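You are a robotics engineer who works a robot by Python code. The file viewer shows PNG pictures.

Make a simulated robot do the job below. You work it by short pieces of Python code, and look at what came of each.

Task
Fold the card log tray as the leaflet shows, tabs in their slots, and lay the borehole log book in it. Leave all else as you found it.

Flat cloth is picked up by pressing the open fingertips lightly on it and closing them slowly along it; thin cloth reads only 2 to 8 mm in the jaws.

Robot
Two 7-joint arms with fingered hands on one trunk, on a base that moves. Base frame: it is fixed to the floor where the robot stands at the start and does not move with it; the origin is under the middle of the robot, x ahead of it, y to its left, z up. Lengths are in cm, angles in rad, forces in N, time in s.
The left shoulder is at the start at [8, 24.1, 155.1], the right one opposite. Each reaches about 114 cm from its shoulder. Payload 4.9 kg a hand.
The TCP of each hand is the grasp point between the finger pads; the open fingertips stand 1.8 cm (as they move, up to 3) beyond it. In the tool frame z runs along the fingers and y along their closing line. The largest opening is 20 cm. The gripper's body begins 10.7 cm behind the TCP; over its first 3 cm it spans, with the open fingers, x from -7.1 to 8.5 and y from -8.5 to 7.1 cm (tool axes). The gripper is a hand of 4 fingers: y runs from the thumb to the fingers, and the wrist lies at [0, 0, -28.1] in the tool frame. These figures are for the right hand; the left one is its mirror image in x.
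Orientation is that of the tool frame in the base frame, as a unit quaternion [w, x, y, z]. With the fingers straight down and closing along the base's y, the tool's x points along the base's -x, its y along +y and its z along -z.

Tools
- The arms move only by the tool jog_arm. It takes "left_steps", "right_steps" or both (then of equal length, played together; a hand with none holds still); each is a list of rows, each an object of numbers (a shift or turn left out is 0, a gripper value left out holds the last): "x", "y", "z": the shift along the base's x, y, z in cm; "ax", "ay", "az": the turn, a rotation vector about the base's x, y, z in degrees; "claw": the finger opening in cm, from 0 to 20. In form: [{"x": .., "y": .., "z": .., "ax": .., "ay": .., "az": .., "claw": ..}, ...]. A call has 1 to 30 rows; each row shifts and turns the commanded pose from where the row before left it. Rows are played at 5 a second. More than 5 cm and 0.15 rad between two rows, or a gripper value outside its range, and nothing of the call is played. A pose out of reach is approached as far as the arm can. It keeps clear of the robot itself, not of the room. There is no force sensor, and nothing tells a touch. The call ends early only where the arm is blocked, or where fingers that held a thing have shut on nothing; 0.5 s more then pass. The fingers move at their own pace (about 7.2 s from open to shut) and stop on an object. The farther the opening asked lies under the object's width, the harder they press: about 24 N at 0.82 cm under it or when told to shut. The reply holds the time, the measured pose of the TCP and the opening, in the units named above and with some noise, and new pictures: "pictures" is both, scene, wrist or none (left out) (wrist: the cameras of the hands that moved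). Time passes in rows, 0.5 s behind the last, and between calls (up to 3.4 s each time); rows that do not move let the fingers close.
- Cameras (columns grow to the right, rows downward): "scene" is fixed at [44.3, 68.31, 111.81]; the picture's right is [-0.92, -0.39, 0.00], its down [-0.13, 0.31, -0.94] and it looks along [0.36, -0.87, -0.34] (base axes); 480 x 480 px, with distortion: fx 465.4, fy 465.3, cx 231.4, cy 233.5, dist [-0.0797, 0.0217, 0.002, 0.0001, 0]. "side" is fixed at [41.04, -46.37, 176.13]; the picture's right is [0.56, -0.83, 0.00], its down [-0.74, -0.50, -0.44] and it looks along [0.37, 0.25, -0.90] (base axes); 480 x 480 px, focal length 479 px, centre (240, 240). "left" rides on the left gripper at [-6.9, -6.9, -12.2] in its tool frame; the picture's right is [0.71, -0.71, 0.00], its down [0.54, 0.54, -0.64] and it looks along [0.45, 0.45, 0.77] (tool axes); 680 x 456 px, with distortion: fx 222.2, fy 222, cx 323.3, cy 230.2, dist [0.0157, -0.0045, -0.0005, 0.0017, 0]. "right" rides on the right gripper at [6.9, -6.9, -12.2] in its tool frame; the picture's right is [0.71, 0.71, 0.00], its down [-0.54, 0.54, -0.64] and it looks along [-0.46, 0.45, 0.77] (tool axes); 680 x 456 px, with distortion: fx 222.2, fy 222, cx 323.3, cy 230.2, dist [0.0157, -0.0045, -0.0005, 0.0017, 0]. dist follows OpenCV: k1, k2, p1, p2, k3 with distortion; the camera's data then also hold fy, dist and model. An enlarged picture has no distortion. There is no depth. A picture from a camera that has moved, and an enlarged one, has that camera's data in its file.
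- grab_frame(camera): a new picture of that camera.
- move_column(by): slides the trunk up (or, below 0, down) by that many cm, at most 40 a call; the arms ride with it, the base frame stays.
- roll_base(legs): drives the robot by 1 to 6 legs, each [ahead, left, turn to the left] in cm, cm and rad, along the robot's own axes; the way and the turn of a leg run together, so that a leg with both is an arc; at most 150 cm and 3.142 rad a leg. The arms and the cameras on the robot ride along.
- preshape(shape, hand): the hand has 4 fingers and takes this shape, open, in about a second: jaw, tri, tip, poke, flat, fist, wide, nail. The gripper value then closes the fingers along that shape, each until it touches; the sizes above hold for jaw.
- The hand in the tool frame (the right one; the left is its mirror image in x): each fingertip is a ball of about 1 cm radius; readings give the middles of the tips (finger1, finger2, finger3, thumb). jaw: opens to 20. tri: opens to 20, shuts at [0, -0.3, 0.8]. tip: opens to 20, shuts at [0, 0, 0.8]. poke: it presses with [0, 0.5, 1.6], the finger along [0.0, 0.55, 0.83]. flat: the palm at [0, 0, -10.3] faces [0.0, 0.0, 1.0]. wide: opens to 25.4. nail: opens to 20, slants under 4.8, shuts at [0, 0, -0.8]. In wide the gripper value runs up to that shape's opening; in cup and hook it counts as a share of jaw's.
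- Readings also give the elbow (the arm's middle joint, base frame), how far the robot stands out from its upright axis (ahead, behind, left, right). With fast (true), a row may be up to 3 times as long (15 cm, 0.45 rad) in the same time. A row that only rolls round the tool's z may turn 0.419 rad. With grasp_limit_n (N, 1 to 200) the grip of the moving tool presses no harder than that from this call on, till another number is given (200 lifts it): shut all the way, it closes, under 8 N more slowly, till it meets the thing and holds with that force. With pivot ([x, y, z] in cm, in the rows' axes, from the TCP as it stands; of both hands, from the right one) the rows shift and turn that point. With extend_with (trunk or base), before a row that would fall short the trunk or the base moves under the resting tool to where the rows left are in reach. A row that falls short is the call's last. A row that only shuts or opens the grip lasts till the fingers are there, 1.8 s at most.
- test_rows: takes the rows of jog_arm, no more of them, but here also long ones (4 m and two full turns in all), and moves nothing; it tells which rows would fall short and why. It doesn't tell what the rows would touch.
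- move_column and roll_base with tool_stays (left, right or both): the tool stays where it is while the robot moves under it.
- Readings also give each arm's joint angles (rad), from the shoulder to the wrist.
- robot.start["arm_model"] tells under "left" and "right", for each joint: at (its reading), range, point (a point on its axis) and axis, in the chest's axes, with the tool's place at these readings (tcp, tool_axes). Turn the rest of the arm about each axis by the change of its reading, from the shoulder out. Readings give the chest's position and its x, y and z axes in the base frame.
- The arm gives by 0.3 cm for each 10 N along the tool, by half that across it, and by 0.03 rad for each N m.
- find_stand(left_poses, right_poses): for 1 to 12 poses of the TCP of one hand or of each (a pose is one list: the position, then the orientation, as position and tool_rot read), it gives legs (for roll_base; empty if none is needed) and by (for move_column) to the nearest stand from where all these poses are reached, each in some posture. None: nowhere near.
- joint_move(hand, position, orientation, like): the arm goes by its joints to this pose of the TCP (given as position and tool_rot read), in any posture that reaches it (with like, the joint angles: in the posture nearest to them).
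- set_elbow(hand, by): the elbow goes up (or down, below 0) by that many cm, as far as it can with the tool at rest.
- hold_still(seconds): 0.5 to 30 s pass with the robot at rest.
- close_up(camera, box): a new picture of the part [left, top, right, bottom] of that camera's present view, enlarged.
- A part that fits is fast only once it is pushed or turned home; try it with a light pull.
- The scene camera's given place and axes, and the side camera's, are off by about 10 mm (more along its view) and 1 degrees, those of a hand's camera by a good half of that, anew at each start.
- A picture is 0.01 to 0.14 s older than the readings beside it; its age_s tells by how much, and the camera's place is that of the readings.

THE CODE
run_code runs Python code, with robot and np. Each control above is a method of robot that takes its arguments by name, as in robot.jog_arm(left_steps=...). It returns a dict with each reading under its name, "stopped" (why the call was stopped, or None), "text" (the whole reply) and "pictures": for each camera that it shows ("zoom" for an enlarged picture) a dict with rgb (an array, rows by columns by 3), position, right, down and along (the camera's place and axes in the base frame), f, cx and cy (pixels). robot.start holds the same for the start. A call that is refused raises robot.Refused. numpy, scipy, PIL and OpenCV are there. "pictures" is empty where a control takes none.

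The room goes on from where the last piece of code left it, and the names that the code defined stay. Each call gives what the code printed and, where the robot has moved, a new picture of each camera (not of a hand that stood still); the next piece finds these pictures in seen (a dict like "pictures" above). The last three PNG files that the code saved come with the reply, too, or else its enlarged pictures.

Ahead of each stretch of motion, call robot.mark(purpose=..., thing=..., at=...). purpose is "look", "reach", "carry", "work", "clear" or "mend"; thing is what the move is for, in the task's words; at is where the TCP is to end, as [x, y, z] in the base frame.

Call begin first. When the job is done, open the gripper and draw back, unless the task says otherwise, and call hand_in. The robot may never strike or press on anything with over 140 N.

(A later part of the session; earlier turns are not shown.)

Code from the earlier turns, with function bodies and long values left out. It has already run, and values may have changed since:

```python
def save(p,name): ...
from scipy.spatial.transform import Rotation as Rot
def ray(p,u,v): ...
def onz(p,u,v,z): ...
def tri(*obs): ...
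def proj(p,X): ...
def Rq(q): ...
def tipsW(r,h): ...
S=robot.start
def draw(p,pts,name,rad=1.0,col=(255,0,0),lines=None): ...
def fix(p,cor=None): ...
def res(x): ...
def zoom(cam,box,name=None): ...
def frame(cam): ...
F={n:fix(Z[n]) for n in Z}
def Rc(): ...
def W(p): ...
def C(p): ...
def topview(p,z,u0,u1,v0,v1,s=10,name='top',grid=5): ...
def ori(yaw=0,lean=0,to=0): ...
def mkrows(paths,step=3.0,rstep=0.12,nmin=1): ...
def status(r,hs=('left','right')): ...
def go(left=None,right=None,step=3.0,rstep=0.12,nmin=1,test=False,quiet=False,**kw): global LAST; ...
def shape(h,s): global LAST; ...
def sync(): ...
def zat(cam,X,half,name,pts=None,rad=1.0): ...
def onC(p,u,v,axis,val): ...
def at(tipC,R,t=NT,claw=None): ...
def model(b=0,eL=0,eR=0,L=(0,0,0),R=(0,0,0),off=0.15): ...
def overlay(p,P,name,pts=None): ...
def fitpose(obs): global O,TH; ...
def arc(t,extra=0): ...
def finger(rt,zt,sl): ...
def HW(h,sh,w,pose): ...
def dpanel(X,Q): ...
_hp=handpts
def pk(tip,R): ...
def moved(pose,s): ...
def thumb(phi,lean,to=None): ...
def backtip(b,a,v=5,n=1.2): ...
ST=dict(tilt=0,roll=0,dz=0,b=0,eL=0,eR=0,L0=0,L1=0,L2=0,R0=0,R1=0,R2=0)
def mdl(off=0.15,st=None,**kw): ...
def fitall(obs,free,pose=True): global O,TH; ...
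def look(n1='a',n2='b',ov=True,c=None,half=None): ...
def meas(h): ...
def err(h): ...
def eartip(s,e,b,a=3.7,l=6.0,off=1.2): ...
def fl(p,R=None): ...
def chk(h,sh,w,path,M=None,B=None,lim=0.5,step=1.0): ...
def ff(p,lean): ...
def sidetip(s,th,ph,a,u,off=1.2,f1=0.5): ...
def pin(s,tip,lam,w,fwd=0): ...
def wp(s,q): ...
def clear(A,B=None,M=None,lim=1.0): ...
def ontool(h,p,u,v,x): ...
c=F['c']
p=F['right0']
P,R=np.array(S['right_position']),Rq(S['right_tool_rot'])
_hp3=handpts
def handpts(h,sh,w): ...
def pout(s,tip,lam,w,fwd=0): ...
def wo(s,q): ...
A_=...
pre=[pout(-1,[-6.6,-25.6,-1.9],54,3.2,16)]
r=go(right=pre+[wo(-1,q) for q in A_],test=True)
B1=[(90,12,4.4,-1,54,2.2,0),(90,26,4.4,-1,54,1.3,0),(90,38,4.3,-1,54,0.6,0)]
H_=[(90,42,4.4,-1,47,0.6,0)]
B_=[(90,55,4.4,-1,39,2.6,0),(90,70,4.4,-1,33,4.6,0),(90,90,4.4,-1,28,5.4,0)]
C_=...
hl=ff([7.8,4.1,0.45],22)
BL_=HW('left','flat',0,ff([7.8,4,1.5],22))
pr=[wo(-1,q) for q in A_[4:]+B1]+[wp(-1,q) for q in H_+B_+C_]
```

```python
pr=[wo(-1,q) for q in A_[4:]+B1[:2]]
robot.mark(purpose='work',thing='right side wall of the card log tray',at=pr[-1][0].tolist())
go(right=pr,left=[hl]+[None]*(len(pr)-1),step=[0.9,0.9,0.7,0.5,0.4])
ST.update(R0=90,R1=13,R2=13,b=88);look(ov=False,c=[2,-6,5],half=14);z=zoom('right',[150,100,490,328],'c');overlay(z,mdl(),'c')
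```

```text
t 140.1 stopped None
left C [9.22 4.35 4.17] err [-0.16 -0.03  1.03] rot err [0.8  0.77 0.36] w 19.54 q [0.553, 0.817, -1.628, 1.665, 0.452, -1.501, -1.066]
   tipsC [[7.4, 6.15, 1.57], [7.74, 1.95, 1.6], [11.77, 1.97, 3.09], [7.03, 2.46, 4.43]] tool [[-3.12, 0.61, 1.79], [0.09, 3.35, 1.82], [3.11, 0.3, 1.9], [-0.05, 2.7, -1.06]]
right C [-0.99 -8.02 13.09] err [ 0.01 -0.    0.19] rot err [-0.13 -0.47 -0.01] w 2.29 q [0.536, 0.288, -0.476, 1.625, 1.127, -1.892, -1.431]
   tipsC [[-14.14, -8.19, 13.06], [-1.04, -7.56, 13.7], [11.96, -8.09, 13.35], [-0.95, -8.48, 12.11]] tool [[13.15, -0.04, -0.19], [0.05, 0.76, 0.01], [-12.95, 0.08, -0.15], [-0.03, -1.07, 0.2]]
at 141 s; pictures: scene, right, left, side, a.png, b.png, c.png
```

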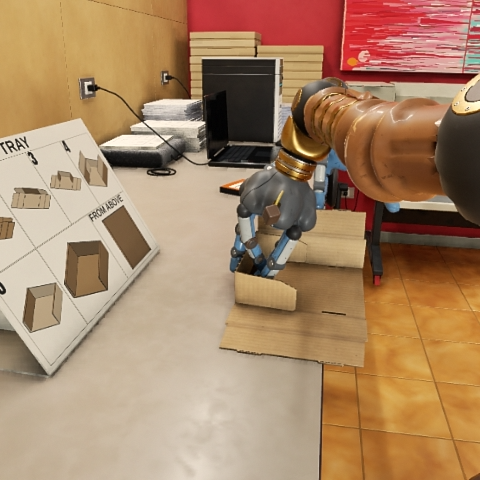

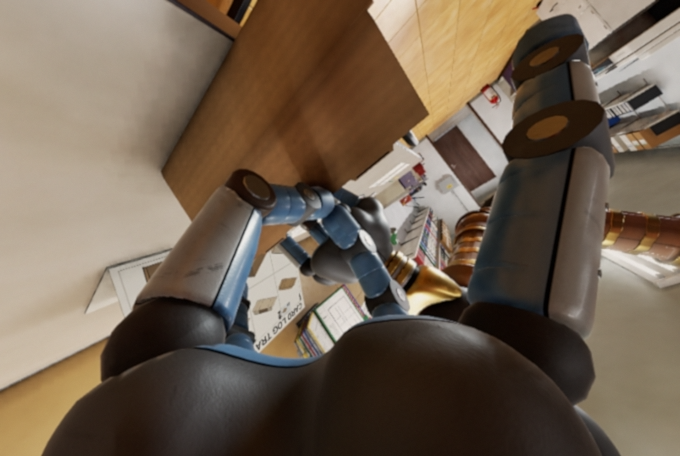

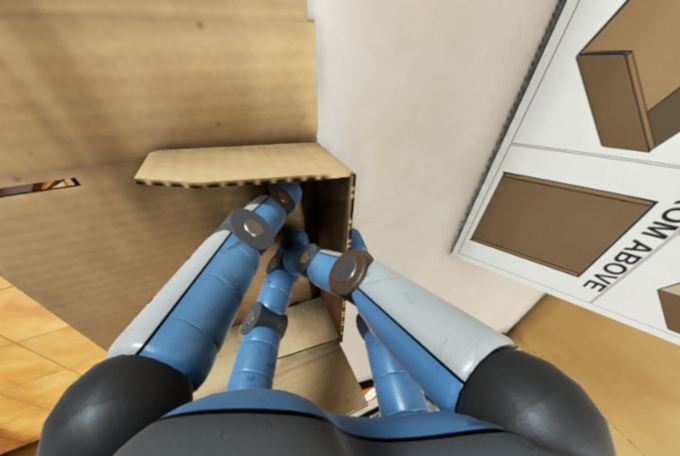

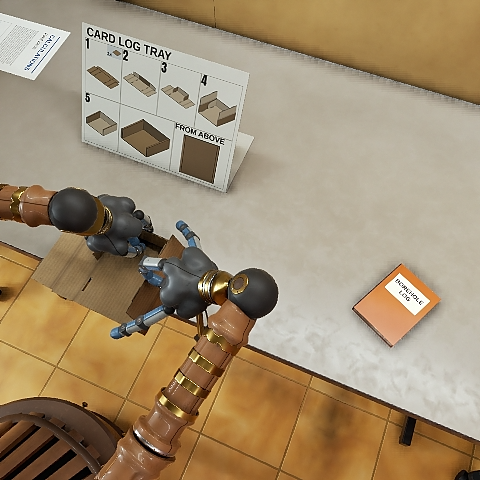

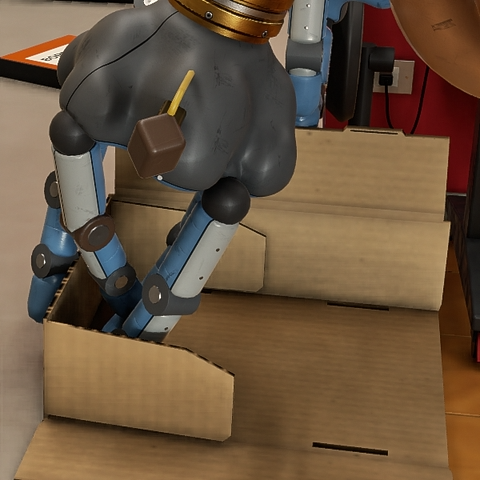

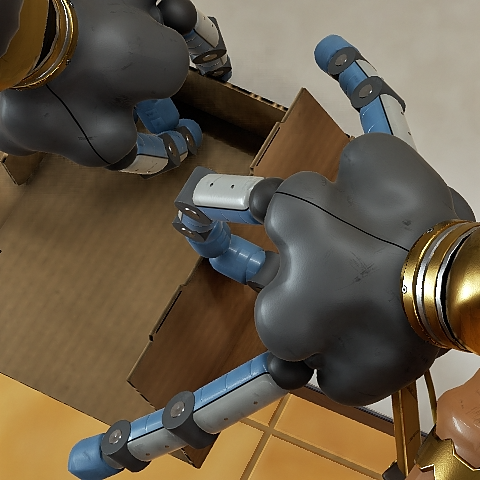

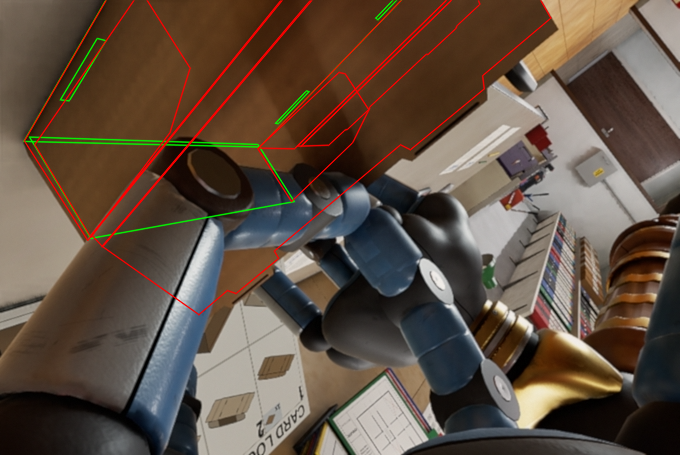

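```python
a,b,c=F['a'],F['b'],F['c']
fitall([(a,313,444,'slot1-1',(0,3)),(a,388,453,'slot1-1',(1,2)),(a,328,302,'slot-1-1',(0,3)),(a,389,309,'slot-1-1',(1,2)),(a,449,222,'R0',1),(a,450,139,'R2',1),(b,127,380,'R2',1),(b,303,87,'R0',2,-.15),(c,556,28,'R2',1,-.15),(a,231,375,'eL',3,-.15),(a,265,237,'eR',3),(b,200,467,'R0',1,-.15)],['b','eL','eR','R0','R1','R2'])
overlay(a,mdl(),'a');overlay(b,mdl(),'b')
print(mdl(0)['R2'][1],sidetip(-1,ST['R0'],ST['R1']+ST['R2'],4.4,-1))
zat('scene',W([-10,-9,6]),4,'c');
```

```text
pose [59.94 -1.98 75.03] 12.36 {'b': 85.74, 'eL': 80.12, 'eR': 94.63, 'R0': 99.84, 'R1': 3.7, 'R2': 0.86} [ 15.1   2.1  15.3  -0.2  -4.8   1.5  -4.4  -1.   -2.6   7.4  -3.    1.    2.1  -1.7  30.5  37.9  -7.6   2.4   7.8   3.9 -11.4  -4.  -24.3 -31.8]
desk edge [[-2.8510968726044115, 21.237683945884555], [-4.785741130495797, -28.254585668626028]]
[-9.52 -6.85 11.77] [-1.   -8.28 11.09]
at 141 s; pictures: a.png, b.png, c.png
```

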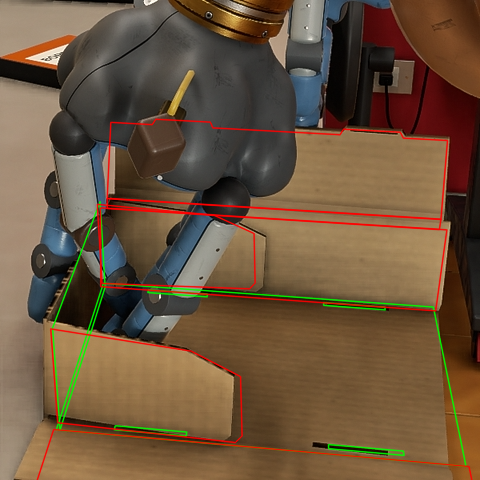

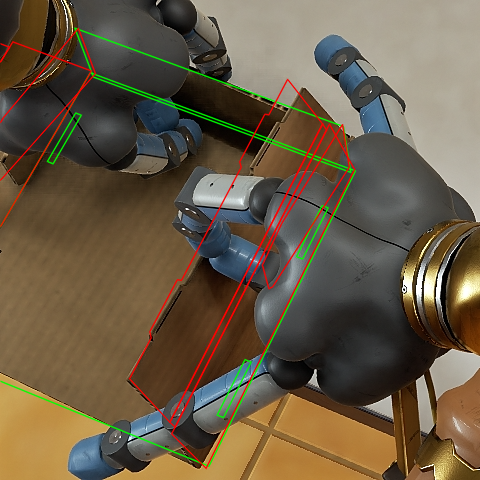

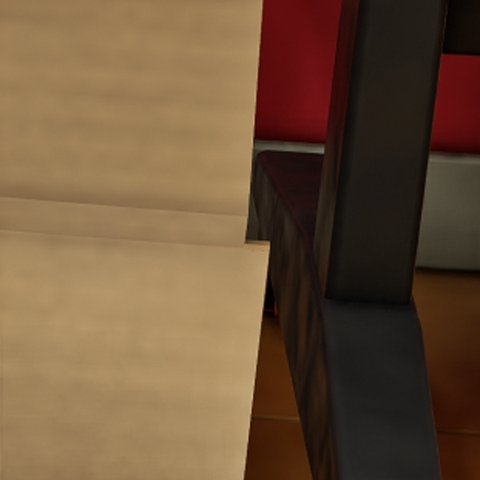

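```python
c2=F['c']
fitall([(a,313,444,'slot1-1',(0,3)),(a,388,453,'slot1-1',(1,2)),(a,328,302,'slot-1-1',(0,3)),(a,389,309,'slot-1-1',(1,2)),(c2,269,247,'R0',1),(a,450,139,'R2',1),(b,127,380,'R2',1),(b,303,87,'R2',10),(c,556,28,'R2',1,-.15),(a,231,375,'eL',3,-.15),(a,265,237,'eR',3),(b,18,186,'eL',4),(c,90,239,'R0',2,-.15),(c2,247,217,'R1',1)],['b','eL','eR','R0','R1','R2'])
overlay(a,mdl(),'a');overlay(b,mdl(),'b');overlay(c,mdl(-.15),'c')
print(mdl(0)['R2'][1],sidetip(-1,ST['R0'],ST['R1']+ST['R2'],4.4,-1))
```

```text
pose [60.17 -2.13 75.03] 9.42 {'b': 88.99, 'eL': 86.31, 'eR': 90.61, 'R0': 91.43, 'R1': 12.06, 'R2': 6.04} [ 2.   0.7  2.1  0.3 -0.8  1.8 -0.2  0.5 -0.7  6.5 -0.4  2.   2.3  1.9 -0.3  1.1 -3.3 -3.9  1.8  1.  -2.3 -0.7  0.9 -1.4 -3.9  2.8  0.2  0.6]
desk edge [[-4.1409512964377955, 21.249031522692057], [-3.535046682465301, -28.27732993864252]]
[-9.52 -7.22 11.72] [-1.   -8.73 11.16]
at 141 s; pictures: a.png, b.png, c.png
```

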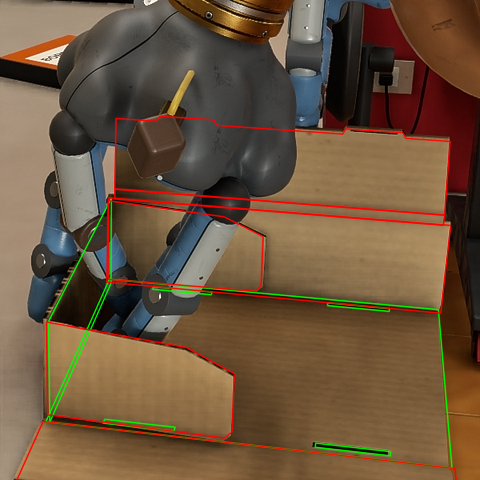

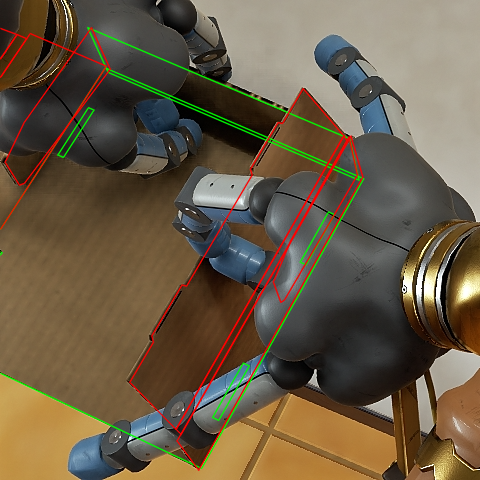

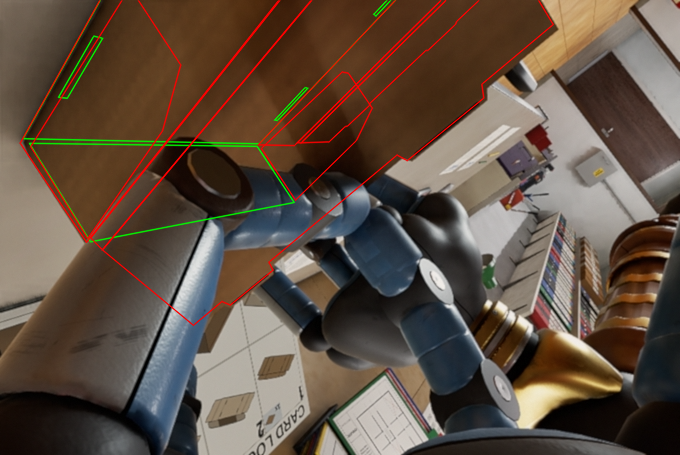

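```python
def wq(s,q,t,claw=None): return at(sidetip(s,*q[:4],f1=0.6),ori(0 if s<0 else -180,q[4],s*90),t,claw)
tT=[0,-1.07,.2];tF=[0,.76,0]
pr=[wq(-1,(91,22,4.5,-1,53),tT),wq(-1,(91,34,4.3,-1,50),tT),wq(-1,(91,46,4.0,-1,44),tT),wq(-1,(91,52,4.6,-1,39),tF),wq(-1,(91,60,3.6,-1,33),tF)]
for p,ph in zip(pr,(22,34,46,52,60)): print(clear(HW('right','tip',0,(p[0]-p[1]@[0,0,.7],p[1])),HW('left','flat',0,meas('left')),mdl(0,R1=ph*.6,R2=ph*.4),0.8))
robot.mark(purpose='work',thing='right inner flap of the card log tray',at=wp(-1,C_[-1])[0].tolist())
go(right=pr,step=0.5,rstep=0.05,grasp_limit_n=16)
ST.update(R1=36,R2=24);look(ov=True,c=[2,-6,5],half=14);z=zoom('right',[150,100,490,328],'c');overlay(z,mdl(-.15),'c')
```

```text
R2:f2 0.19, R2:th 0.14
R2:f2 0.30, R2:th 0.15
R2:f2 0.32, R2:th 0.15
R2:f2 -0.04, R2:th -0.13
R2:f2 -0.05, R2:th -0.20
t 143.8 stopped None
left C [9.18 4.15 4.19] err [-0.19 -0.07  1.05] rot err [0.33 0.5  0.12] w 0.0 q [0.555, 0.815, -1.628, 1.667, 0.45, -1.494, -1.066]
   tipsC [[7.41, 6.12, 1.53], [7.6, 1.65, 1.56], [11.76, 1.71, 3.2], [7.1, 2.29, 4.36]] tool [[-3.24, 0.5, 1.83], [0.09, 3.49, 1.86], [3.17, 0.26, 1.86], [0.02, 2.64, -0.92]]
right C [-1.03 -6.79  9.24] err [-0.03  0.09  0.38] rot err [-0.01 -0.25  0.32] w 1.19 q [0.483, 0.288, -0.593, 1.723, 0.784, -1.897, -1.367]
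   tipsC [[-15.6, -7.53, 10.26], [-0.98, -5.05, 9.47], [13.47, -7.41, 10.36], [-1.0, -7.49, 7.77]] tool [[14.57, 0.04, -1.27], [-0.06, 1.58, 0.75], [-14.5, -0.02, -1.27], [-0.02, -1.39, 0.85]]
at 145 s; pictures: scene, right, left, side, a.png, b.png, c.png
```

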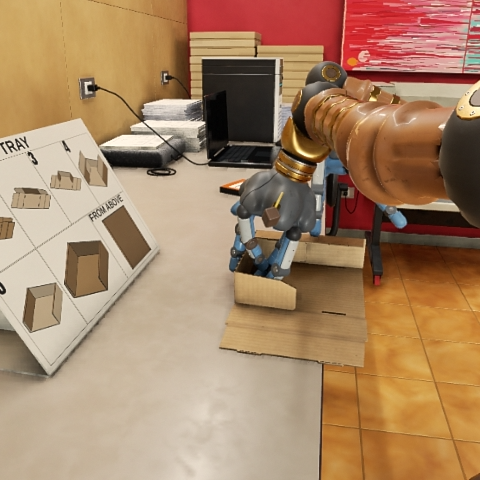

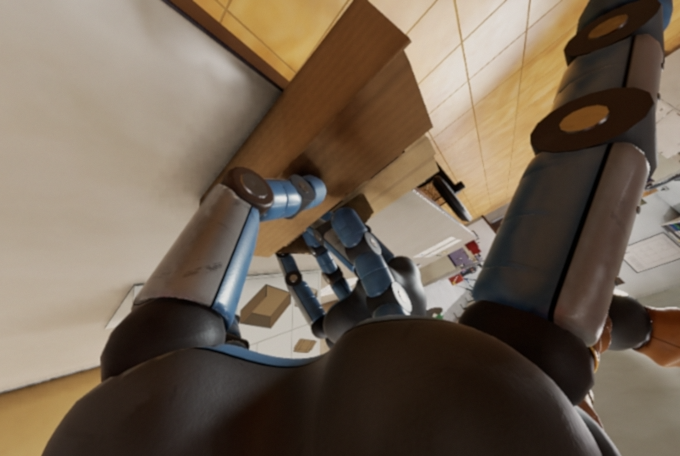

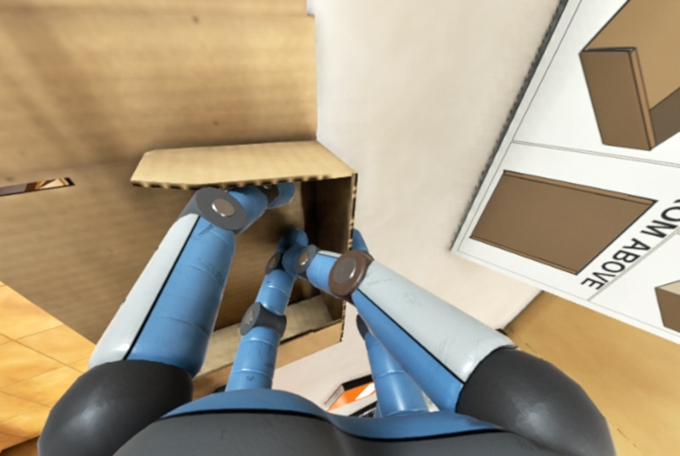

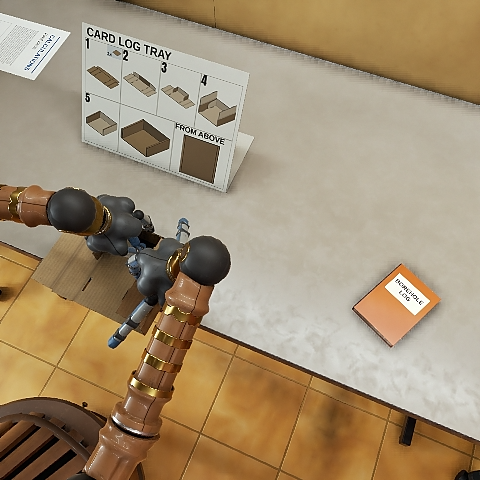

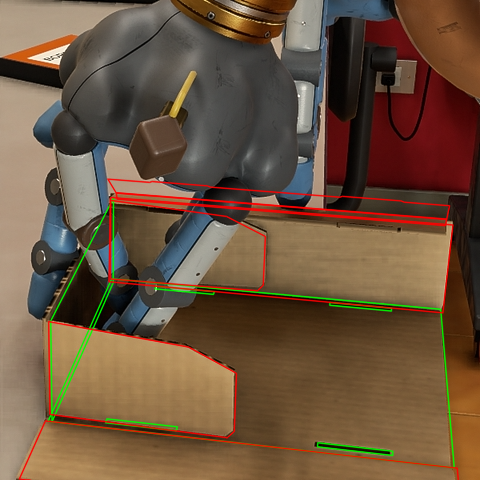

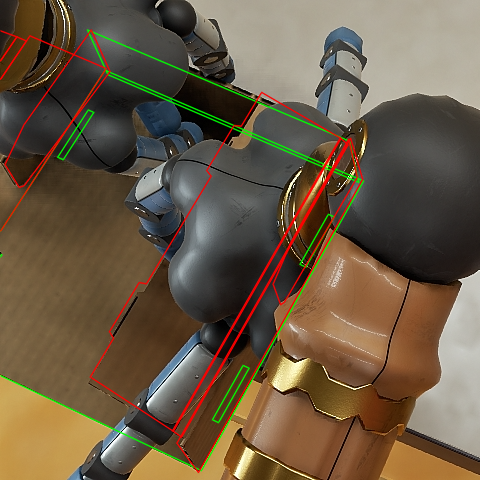

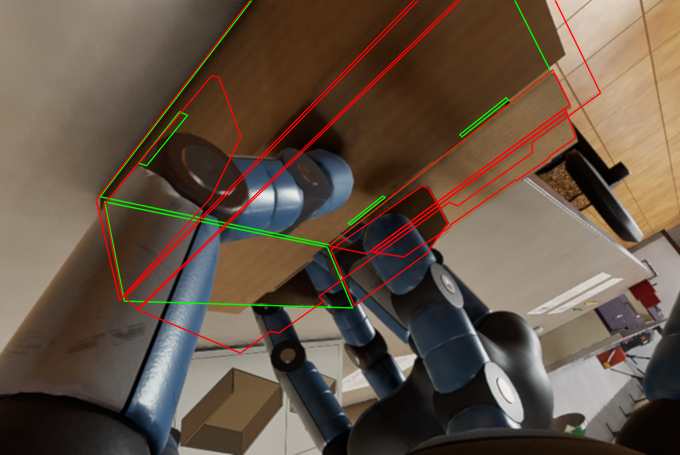

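```python
a,b,c=F['a'],F['b'],F['c']
fitall([(a,316,444,'slot1-1',(0,3)),(a,391,453,'slot1-1',(1,2)),(b,90,384,'R2',1,-.15),(c,565,55,'R2',1,-.15),(c,240,313,'R2',10,-.15),(a,452,224,'R0',1),(b,199,469,'R0',0,-.15)],['R0','R1','R2'])
def o2(s,lam,mu): return Rc()@Rot.from_euler('x',-s*lam,degrees=True).as_matrix()@Rc().T@ori(0 if s<0 else -180,mu,180)
def two(s,th,ph,a,u,lam,mu,w=None,gap=0.0,f1=0.5):
    "inner tip on the flap; opening so that the thumb lies on the wall's outside"
    ti=sidetip(s,th,ph,a,u,f1=f1)
    if w is None:
        n=np.array([np.sin(np.radians(th)),-np.cos(np.radians(th))]);d=np.array([np.cos(np.radians(lam)),-np.sin(np.radians(lam))])
        w=round((1.2+gap-(np.array([s*ti[1],ti[2]])-[9.35,.15])@n)/(d@n)-2,2)
    return at(ti,o2(s,lam,mu),[0,w/2+1,.8],w)
BL_=HW('left','flat',0,meas('left'))
Q=[(91,78,4.2,-1.2,16,2,1.3),(91,84,4.3,-1.4,12,4,3.6),(90,92,4.3,-1.6,14,6,4.9),(89,105,4.3,-1.8,13,8,4.9),(88,120,4.2,-2,8,10),(88,135,4.0,-2,2,12),(88,150,3.7,-2,-3,14),(89,165,3.4,-2,-5,15),(90,180,3.1,-2,-6,15)]
for q in Q:
    p=two(-1,*q);print(q[:2],p[2],C(p[0]+p[1]@[0,-p[2]/2-1,.8]),clear(HW('right','tip',p[2],p),BL_,mdl(0,R0=q[0],R1=q[1]/2,R2=q[1]/2),0.8))
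go(right=[two(-1,*q) for q in Q],test=True);
```

```text
pose [60.16 -1.94 75.03] 9.42 {'R0': 89.03, 'R1': 48.45, 'R2': 38.73} [ 0.6  2.1  0.9  1.7 -0.6 -0.5 -1.6  1.3 -1.5  0.2  0.1  0.1  0.9  3.6]
desk edge [[-4.157360666945528, 21.062951482967115], [-3.5574421621798895, -28.463482850504132]]
(91, 78) 1.3 [-1.2  -8.06  7.53] other:f2 0.49, R1:th 0.08, R2:f2 -0.02, R2:th -0.31
(91, 84) 3.6 [ -1.4  -10.05   6.84] other:f2 0.48, R0:th 0.02, R1:th 0.01, R2:f2 -0.02, R2:th 0.15
(90, 92) 4.9 [ -1.6  -11.18   5.79] R0:th 0.63, R1:th 0.63, R2:f2 -0.02
(89, 105) 4.9 [ -1.8  -11.14   4.93] R0:th 0.50, R1:th 0.76, R2:f2 -0.02
(88, 120) 4.1 [ -2.   -10.7    4.52] R0:th -0.00, R1:th 0.58, R2:f2 -0.02
(88, 135) 3.55 [ -2.   -10.69   4.16] R0:th -0.00, R1:th 0.76, R2:f2 -0.01
(88, 150) 2.81 [ -2.   -10.68   3.86] R0:th -0.00, R2:f2 -0.01
(89, 165) 1.98 [ -2.   -10.6    3.42] R0:th -0.00, R2:f2 -0.01
(90, 180) 1.15 [ -2.   -10.55   3.13] R0:f2 0.73, R0:th 0.00, R2:f2 -0.00, R2:th 0.73
11 every row is in reach
right fingertips at the last pose, as now bent (base frame): [[45.2, -13.8, 76.3], [59.4, -9.6, 77.8], [72.9, -8.3, 83.8], [60.0, -13.0, 78.1]]
at 145 s; pictures: scene, side
```

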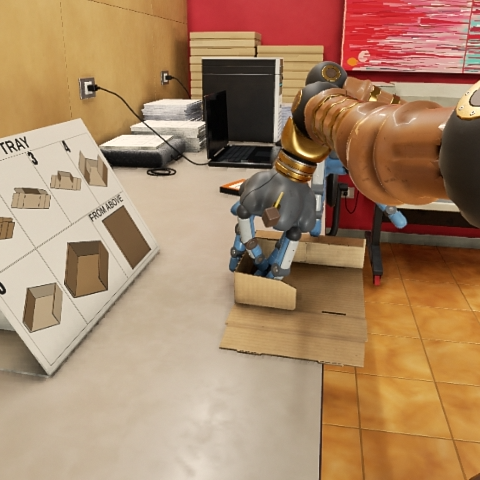

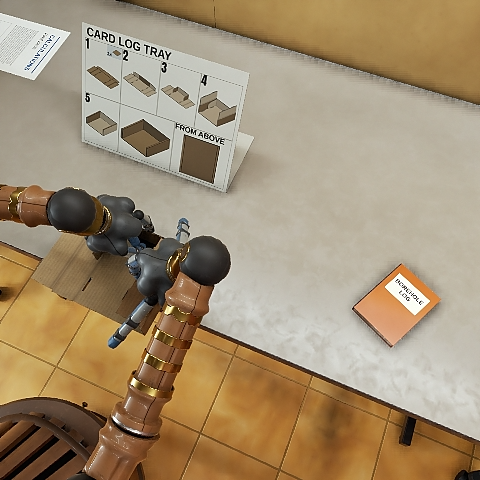

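```python
Q=[(89,85,4.1,-1.5,7,9,1.3),(89,89,4.2,-1.8,5,11,3.4),(89,96,4.25,-2,8,11,4.6),(89,108,4.3,-2,10,11,4.6),(88,120,4.3,-2,8,11,4.6)]
for q in Q:
    p=two(-1,*q);print(q[:2],p[2],C(p[0]+p[1]@[0,-p[2]/2-1,.8]),clear(HW('right','tip',p[2],p),BL_,mdl(0,R0=q[0],R1=q[1]/2,R2=q[1]/2),0.8))
go(right=[two(-1,*q) for q in Q],step=0.5,rstep=0.08,nmin=[1,5,3,2,2])
ST.update(R0=88,R1=63,R2=55);look(ov=True,c=[2,-6,5],half=14);z=zoom('right',[130,0,560,288],'c');overlay(z,mdl(-.15),'c')
```

```text
(89, 85) 1.3 [-1.5  -8.29  7.67] R1:th 0.18, R2:f2 -0.02, R2:th -0.08
(89, 89) 3.4 [ -1.8  -10.17   7.3 ] R0:th 0.36, R1:th 0.28, R2:f2 -0.02, R2:th 0.29
(89, 96) 4.6 [ -2.   -11.11   6.3 ] R0:th 0.50, R1:th 0.50, R2:f2 -0.02
(89, 108) 4.6 [ -2.   -10.9    5.08] R0:th 0.26, R1:th 0.47, R2:f2 -0.02
(88, 120) 4.6 [ -2.   -11.11   4.41] R0:th 0.41, R2:f2 -0.02
t 149.3 stopped None
left C [9.   4.   4.24] err [-0.36 -0.04  1.1 ] rot err [0.66 0.71 0.33] w 19.53 q [0.553, 0.815, -1.627, 1.665, 0.454, -1.499, -1.065]
   tipsC [[7.1, 6.05, 1.6], [7.57, 1.6, 1.59], [11.72, 1.44, 3.18], [6.93, 2.13, 4.4]] tool [[-3.36, 0.52, 1.79], [0.12, 3.33, 1.93], [3.35, 0.27, 1.95], [0.02, 2.64, -0.92]]
right C [-2.2  -7.85  5.88] err [-0.05  0.1   0.24] rot err [ 0.1  -0.06  0.02] w 4.44 q [0.485, 0.126, -0.742, 1.927, 0.211, -1.805, -1.389]
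   tipsC [[-16.75, -7.6, 4.35], [-1.99, -4.46, 5.43], [11.78, -8.43, 9.86], [-2.01, -10.95, 4.6]] tool [[14.57, 0.04, -1.27], [-0.03, 3.29, 0.95], [-14.5, -0.02, -1.27], [-0.03, -3.25, 0.85]]
at 149 s; pictures: scene, right, side, a.png, b.png, c.png
```

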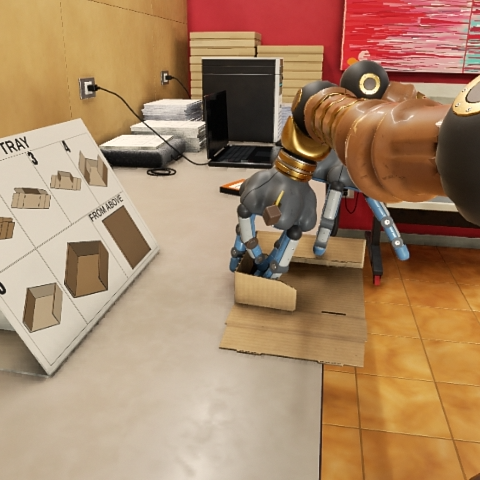

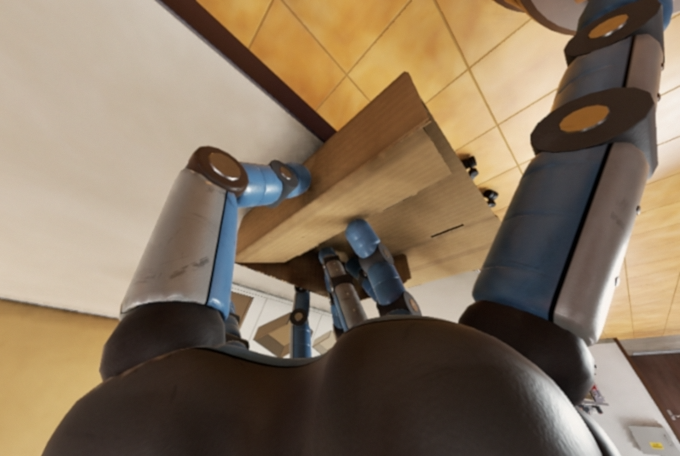

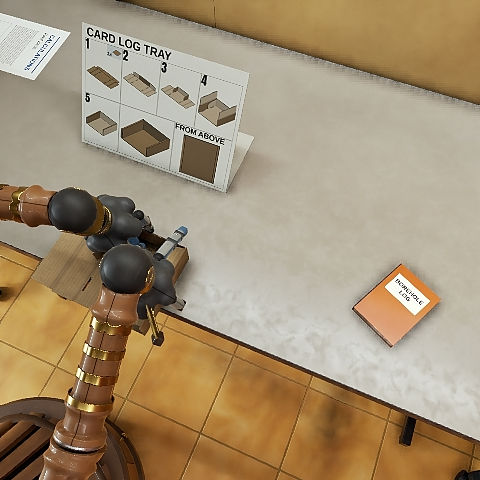

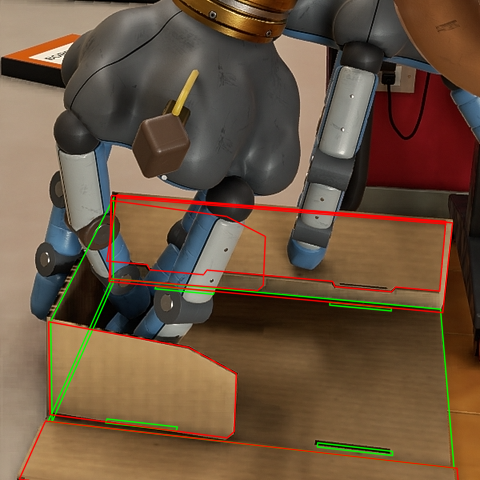

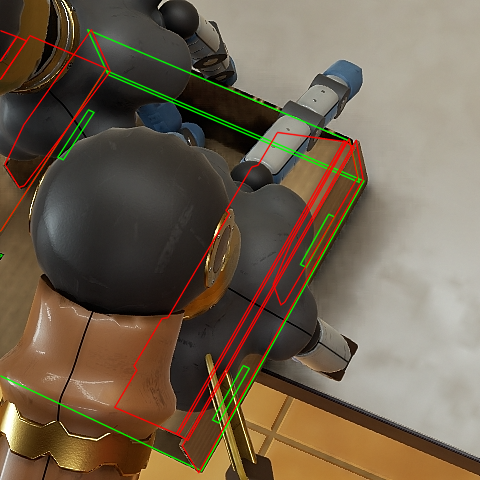

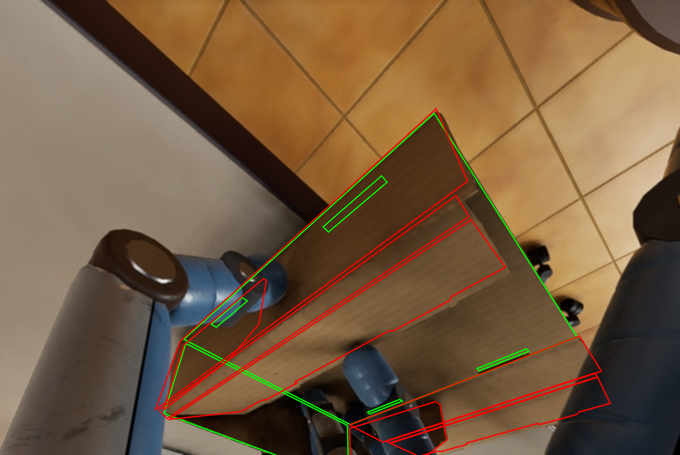

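```python
Q=[(88,128,4.15,-2,5,11.5),(88,136,4.0,-2,2,12)]
go(right=[two(-1,*q) for q in Q],step=0.5,rstep=0.08,nmin=2,grasp_limit_n=18)
ST.update(R0=88,R1=70,R2=64);look(ov=True,c=[2,-6,5],half=14);z=zoom('right',[130,0,560,288],'c');overlay(z,mdl(-.15),'c')
```

```text
t 150.6 stopped None
left C [8.96 4.01 4.28] err [-0.4  -0.03  1.14] rot err [0.84 0.85 0.48] w 0.0 q [0.55, 0.817, -1.625, 1.663, 0.457, -1.503, -1.066]
   tipsC [[7.24, 5.95, 1.58], [7.46, 1.61, 1.69], [11.36, 1.73, 3.29], [6.72, 2.06, 4.48]] tool [[-3.18, 0.49, 1.92], [0.09, 3.36, 1.85], [2.96, 0.27, 1.76], [-0.03, 2.79, -1.02]]
right C [-2.22 -7.83  5.15] err [-0.06  0.12  0.19] rot err [0.13 0.07 0.03] w 4.24 q [0.461, 0.117, -0.777, 1.923, 0.089, -1.792, -1.384]
   tipsC [[-15.65, -7.78, 2.83], [-2.11, -5.18, 4.66], [10.94, -7.92, 8.5], [-2.07, -10.63, 4.45]] tool [[13.62, -0.03, -0.51], [0.01, 2.63, 0.6], [-13.57, 0.03, -0.56], [-0.02, -2.82, 0.61]]
at 151 s; pictures: scene, right, left, side, a.png, b.png, c.png
```

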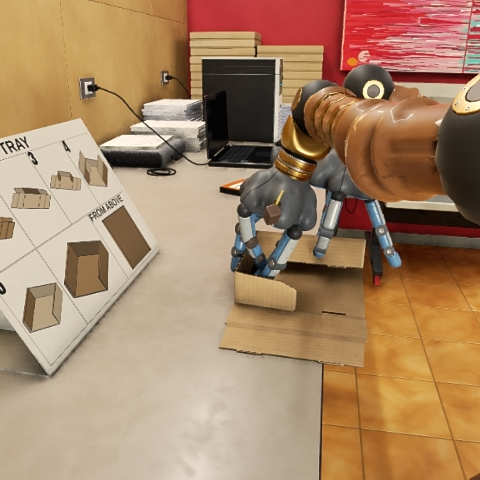

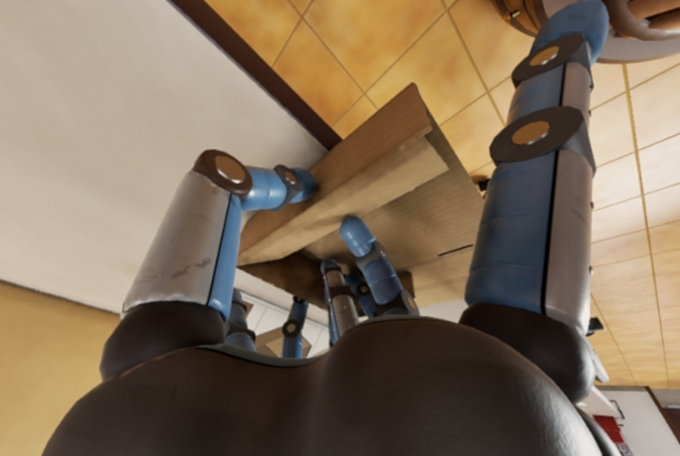

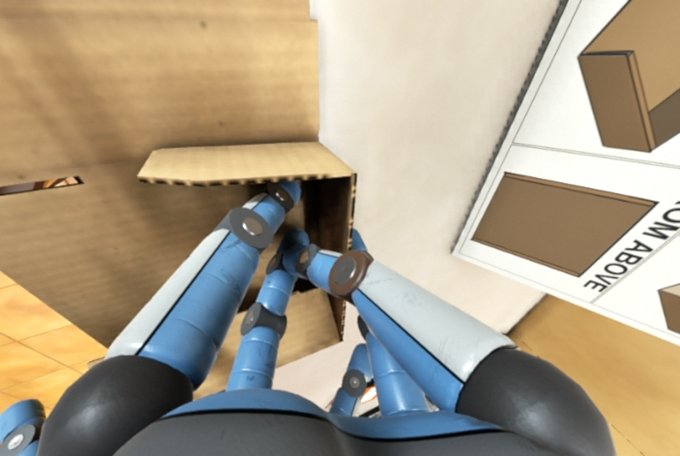

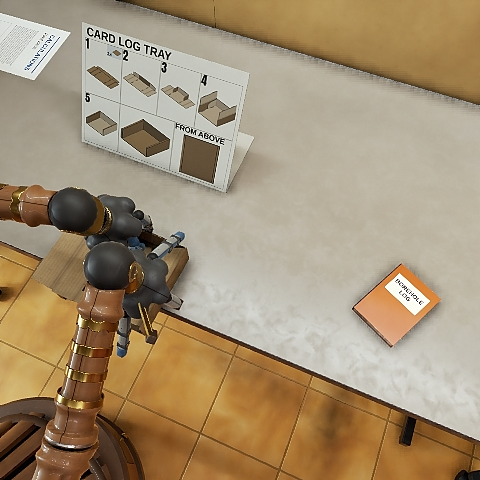

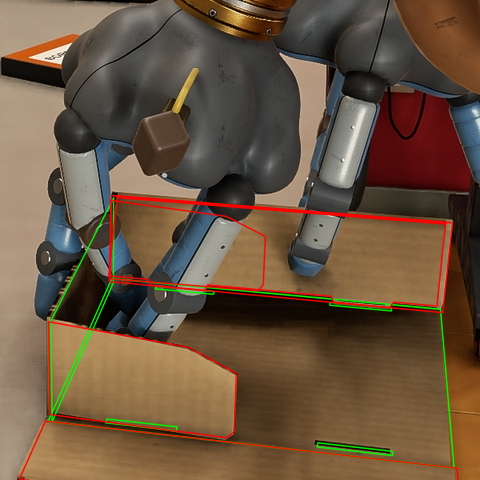

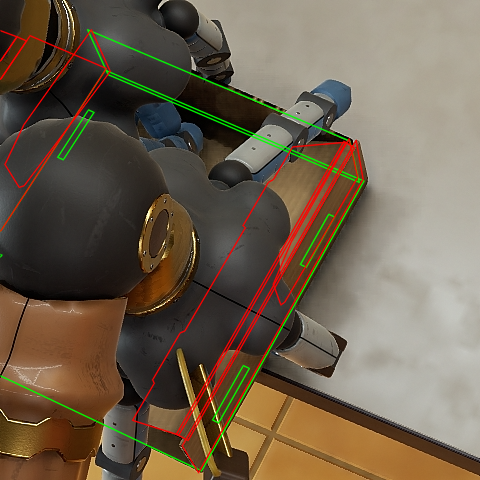

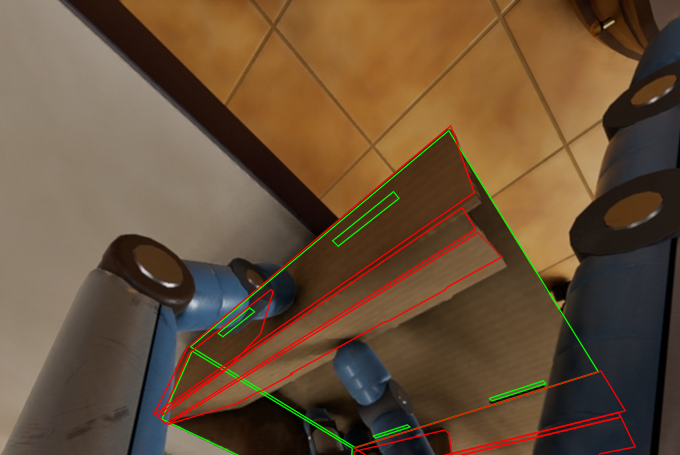

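```python
def dz(p,d): return (p[0]+Rc()@np.array(d,float),p[1],p[2])
Q=[(88,144,3.85,-2,-1,13),(88,153,3.7,-2,-3,14)]
go(right=[dz(two(-1,*q),[0,0,-0.3]) for q in Q],step=0.5,rstep=0.08,nmin=2)
ST.update(R0=88,R1=78,R2=73);look(ov=True,c=[2,-6,5],half=14);z=zoom('right',[130,0,560,288],'c');overlay(z,mdl(-.15),'c')
```

```text
t 152.0 stopped None
left C [8.96 3.97 4.18] err [-0.39 -0.06  1.04] rot err [0.59 0.85 0.43] w 19.54 q [0.552, 0.817, -1.625, 1.663, 0.457, -1.501, -1.066]
   tipsC [[7.19, 5.9, 1.6], [7.36, 1.52, 1.62], [11.53, 1.51, 3.12], [6.84, 1.99, 4.4]] tool [[-3.17, 0.5, 1.78], [0.06, 3.46, 1.79], [3.18, 0.31, 1.89], [0.07, 2.74, -0.99]]
right C [-2.15 -8.21  4.24] err [0.04 0.09 0.21] rot err [-0.03  0.19  0.26] w 4.17 q [0.45, 0.091, -0.801, 1.922, -0.03, -1.754, -1.4]
   tipsC [[-15.5, -8.45, 1.49], [-2.03, -5.87, 3.63], [11.24, -7.94, 8.35], [-2.03, -11.0, 3.82]] tool [[13.62, -0.03, -0.51], [-0.01, 2.37, 0.5], [-13.99, -0.01, -0.8], [0.03, -2.76, 0.58]]
at 154 s; pictures: scene, right, left, side, a.png, b.png, c.png
```

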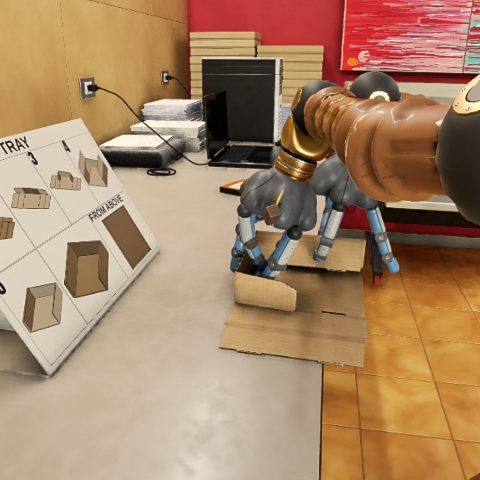

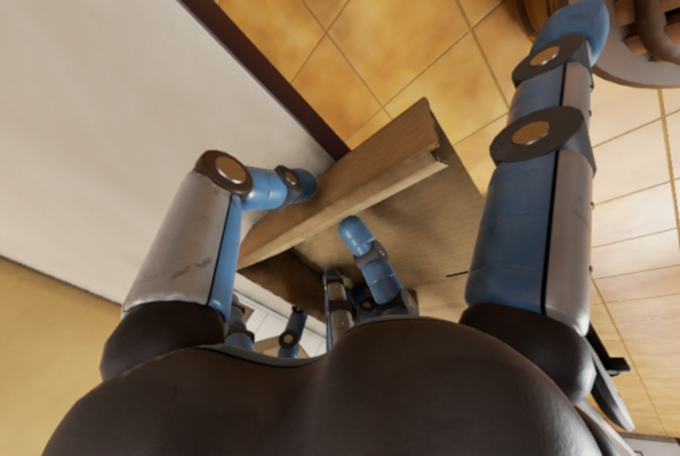

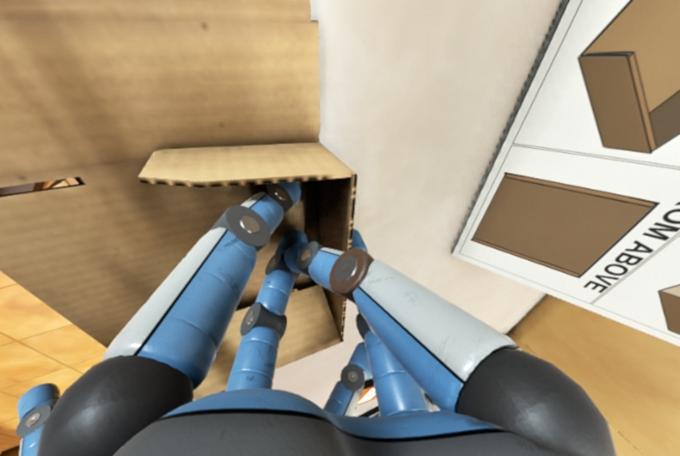

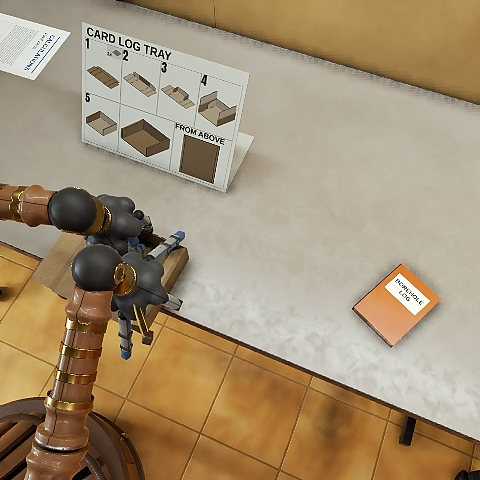

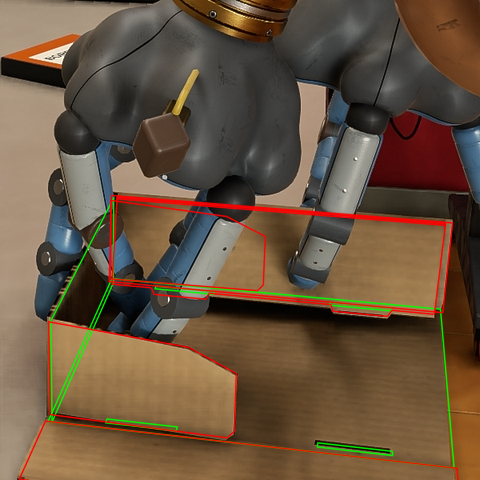

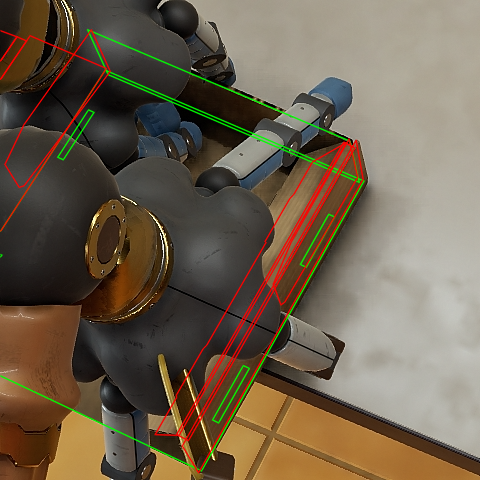

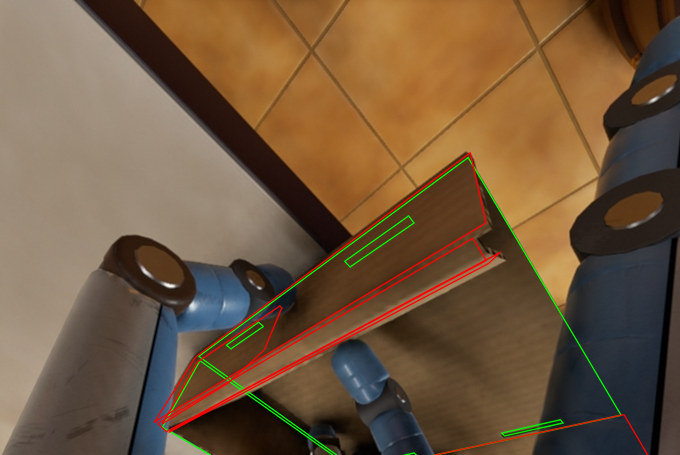

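```python
Q=[(88,161,3.55,-2,-4,14.5),(89,170,3.4,-2,-5,15)]
go(right=[dz(two(-1,*q),[0,0,-0.3]) for q in Q],step=0.5,rstep=0.08,nmin=2,grasp_limit_n=200)
ST.update(R0=88,R1=84,R2=82);look(ov=False,c=[0,-8,3],half=12);z=zat('right',W([-8,-9,3]),5,'c')
```

```text
t 157.2 stopped None
left C [8.94 4.01 4.14] err [-0.42 -0.03  1.  ] rot err [0.69 1.05 0.45] w 19.54 q [0.552, 0.815, -1.625, 1.663, 0.457, -1.501, -1.066]
   tipsC [[7.16, 5.93, 1.57], [7.4, 1.69, 1.67], [11.5, 1.54, 3.07], [6.81, 2.03, 4.37]] tool [[-3.17, 0.5, 1.78], [0.04, 3.29, 1.73], [3.18, 0.31, 1.89], [0.07, 2.74, -0.99]]
right C [-2.29 -8.5   3.74] err [-0.09  0.18  0.24] rot err [ 0.1  -0.17  0.37] w 4.16 q [0.45, 0.066, -0.806, 1.922, -0.082, -1.719, -1.415]
   tipsC [[-15.57, -8.88, 0.68], [-2.17, -6.18, 3.06], [11.0, -8.05, 8.16], [-2.15, -11.3, 3.41]] tool [[13.62, -0.03, -0.51], [-0.01, 2.37, 0.5], [-13.99, -0.01, -0.8], [0.03, -2.76, 0.58]]
at 159 s; pictures: scene, right, left, side, a.png, b.png, c.png
```

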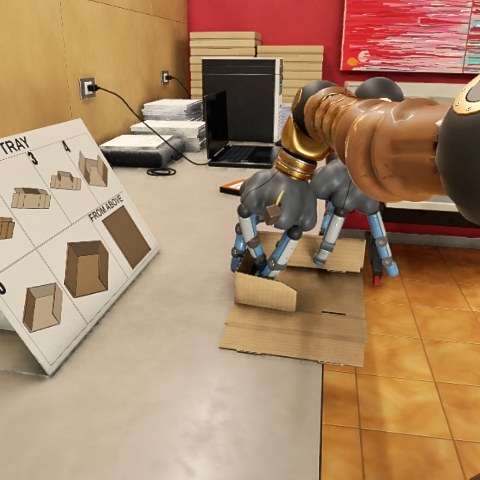

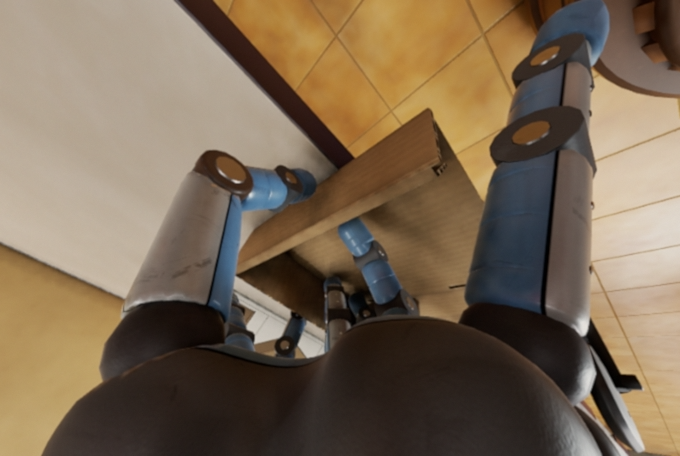

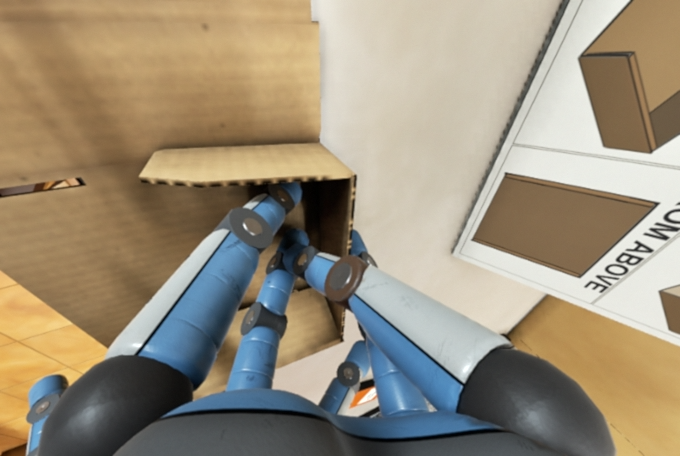

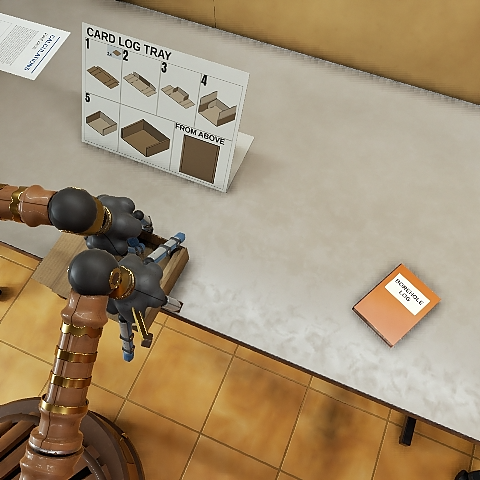

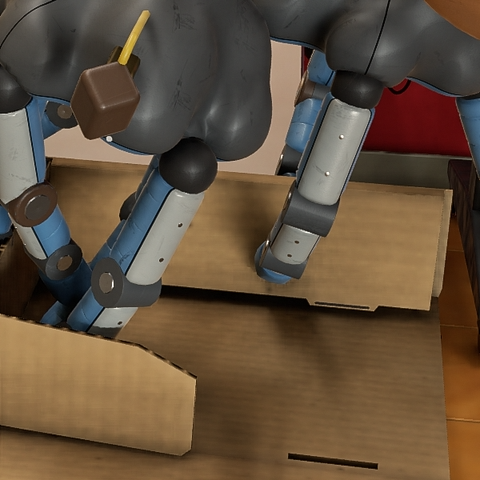

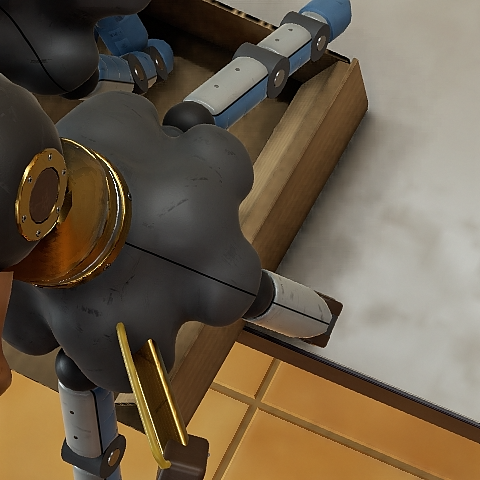

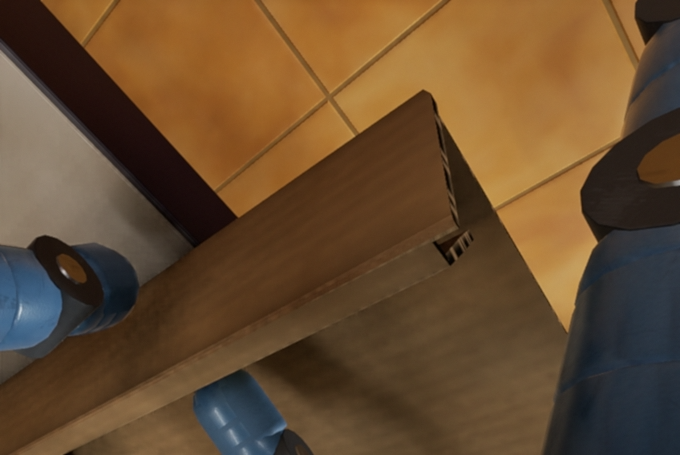

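```python
go(right=[(None,None,0.0),None],nmin=[1,3])
zat('scene',W([0,-8,3]),12,'a');
```

```text
t 167.1 stopped None
left C [8.95 3.98 4.18] err [-0.4  -0.06  1.04] rot err [0.76 0.91 0.35] w 0.01 q [0.552, 0.817, -1.625, 1.663, 0.457, -1.503, -1.066]
   tipsC [[7.34, 5.89, 1.48], [7.4, 1.47, 1.62], [11.51, 1.51, 3.11], [6.95, 2.15, 4.44]] tool [[-3.09, 0.44, 1.96], [0.14, 3.46, 1.8], [3.18, 0.31, 1.89], [0.05, 2.54, -0.98]]
right C [-2.23 -8.53  3.7 ] err [-0.02  0.15  0.2 ] rot err [ 0.11 -0.18  0.26] w 4.14 q [0.452, 0.065, -0.805, 1.922, -0.084, -1.719, -1.415]
   tipsC [[-15.5, -8.88, 0.64], [-2.09, -6.1, 2.89], [11.06, -8.11, 8.12], [-2.09, -11.33, 3.37]] tool [[13.62, -0.03, -0.51], [0.02, 2.49, 0.62], [-13.99, -0.01, -0.8], [0.03, -2.76, 0.58]]
at 168 s; pictures: scene, left, side, a.png
```

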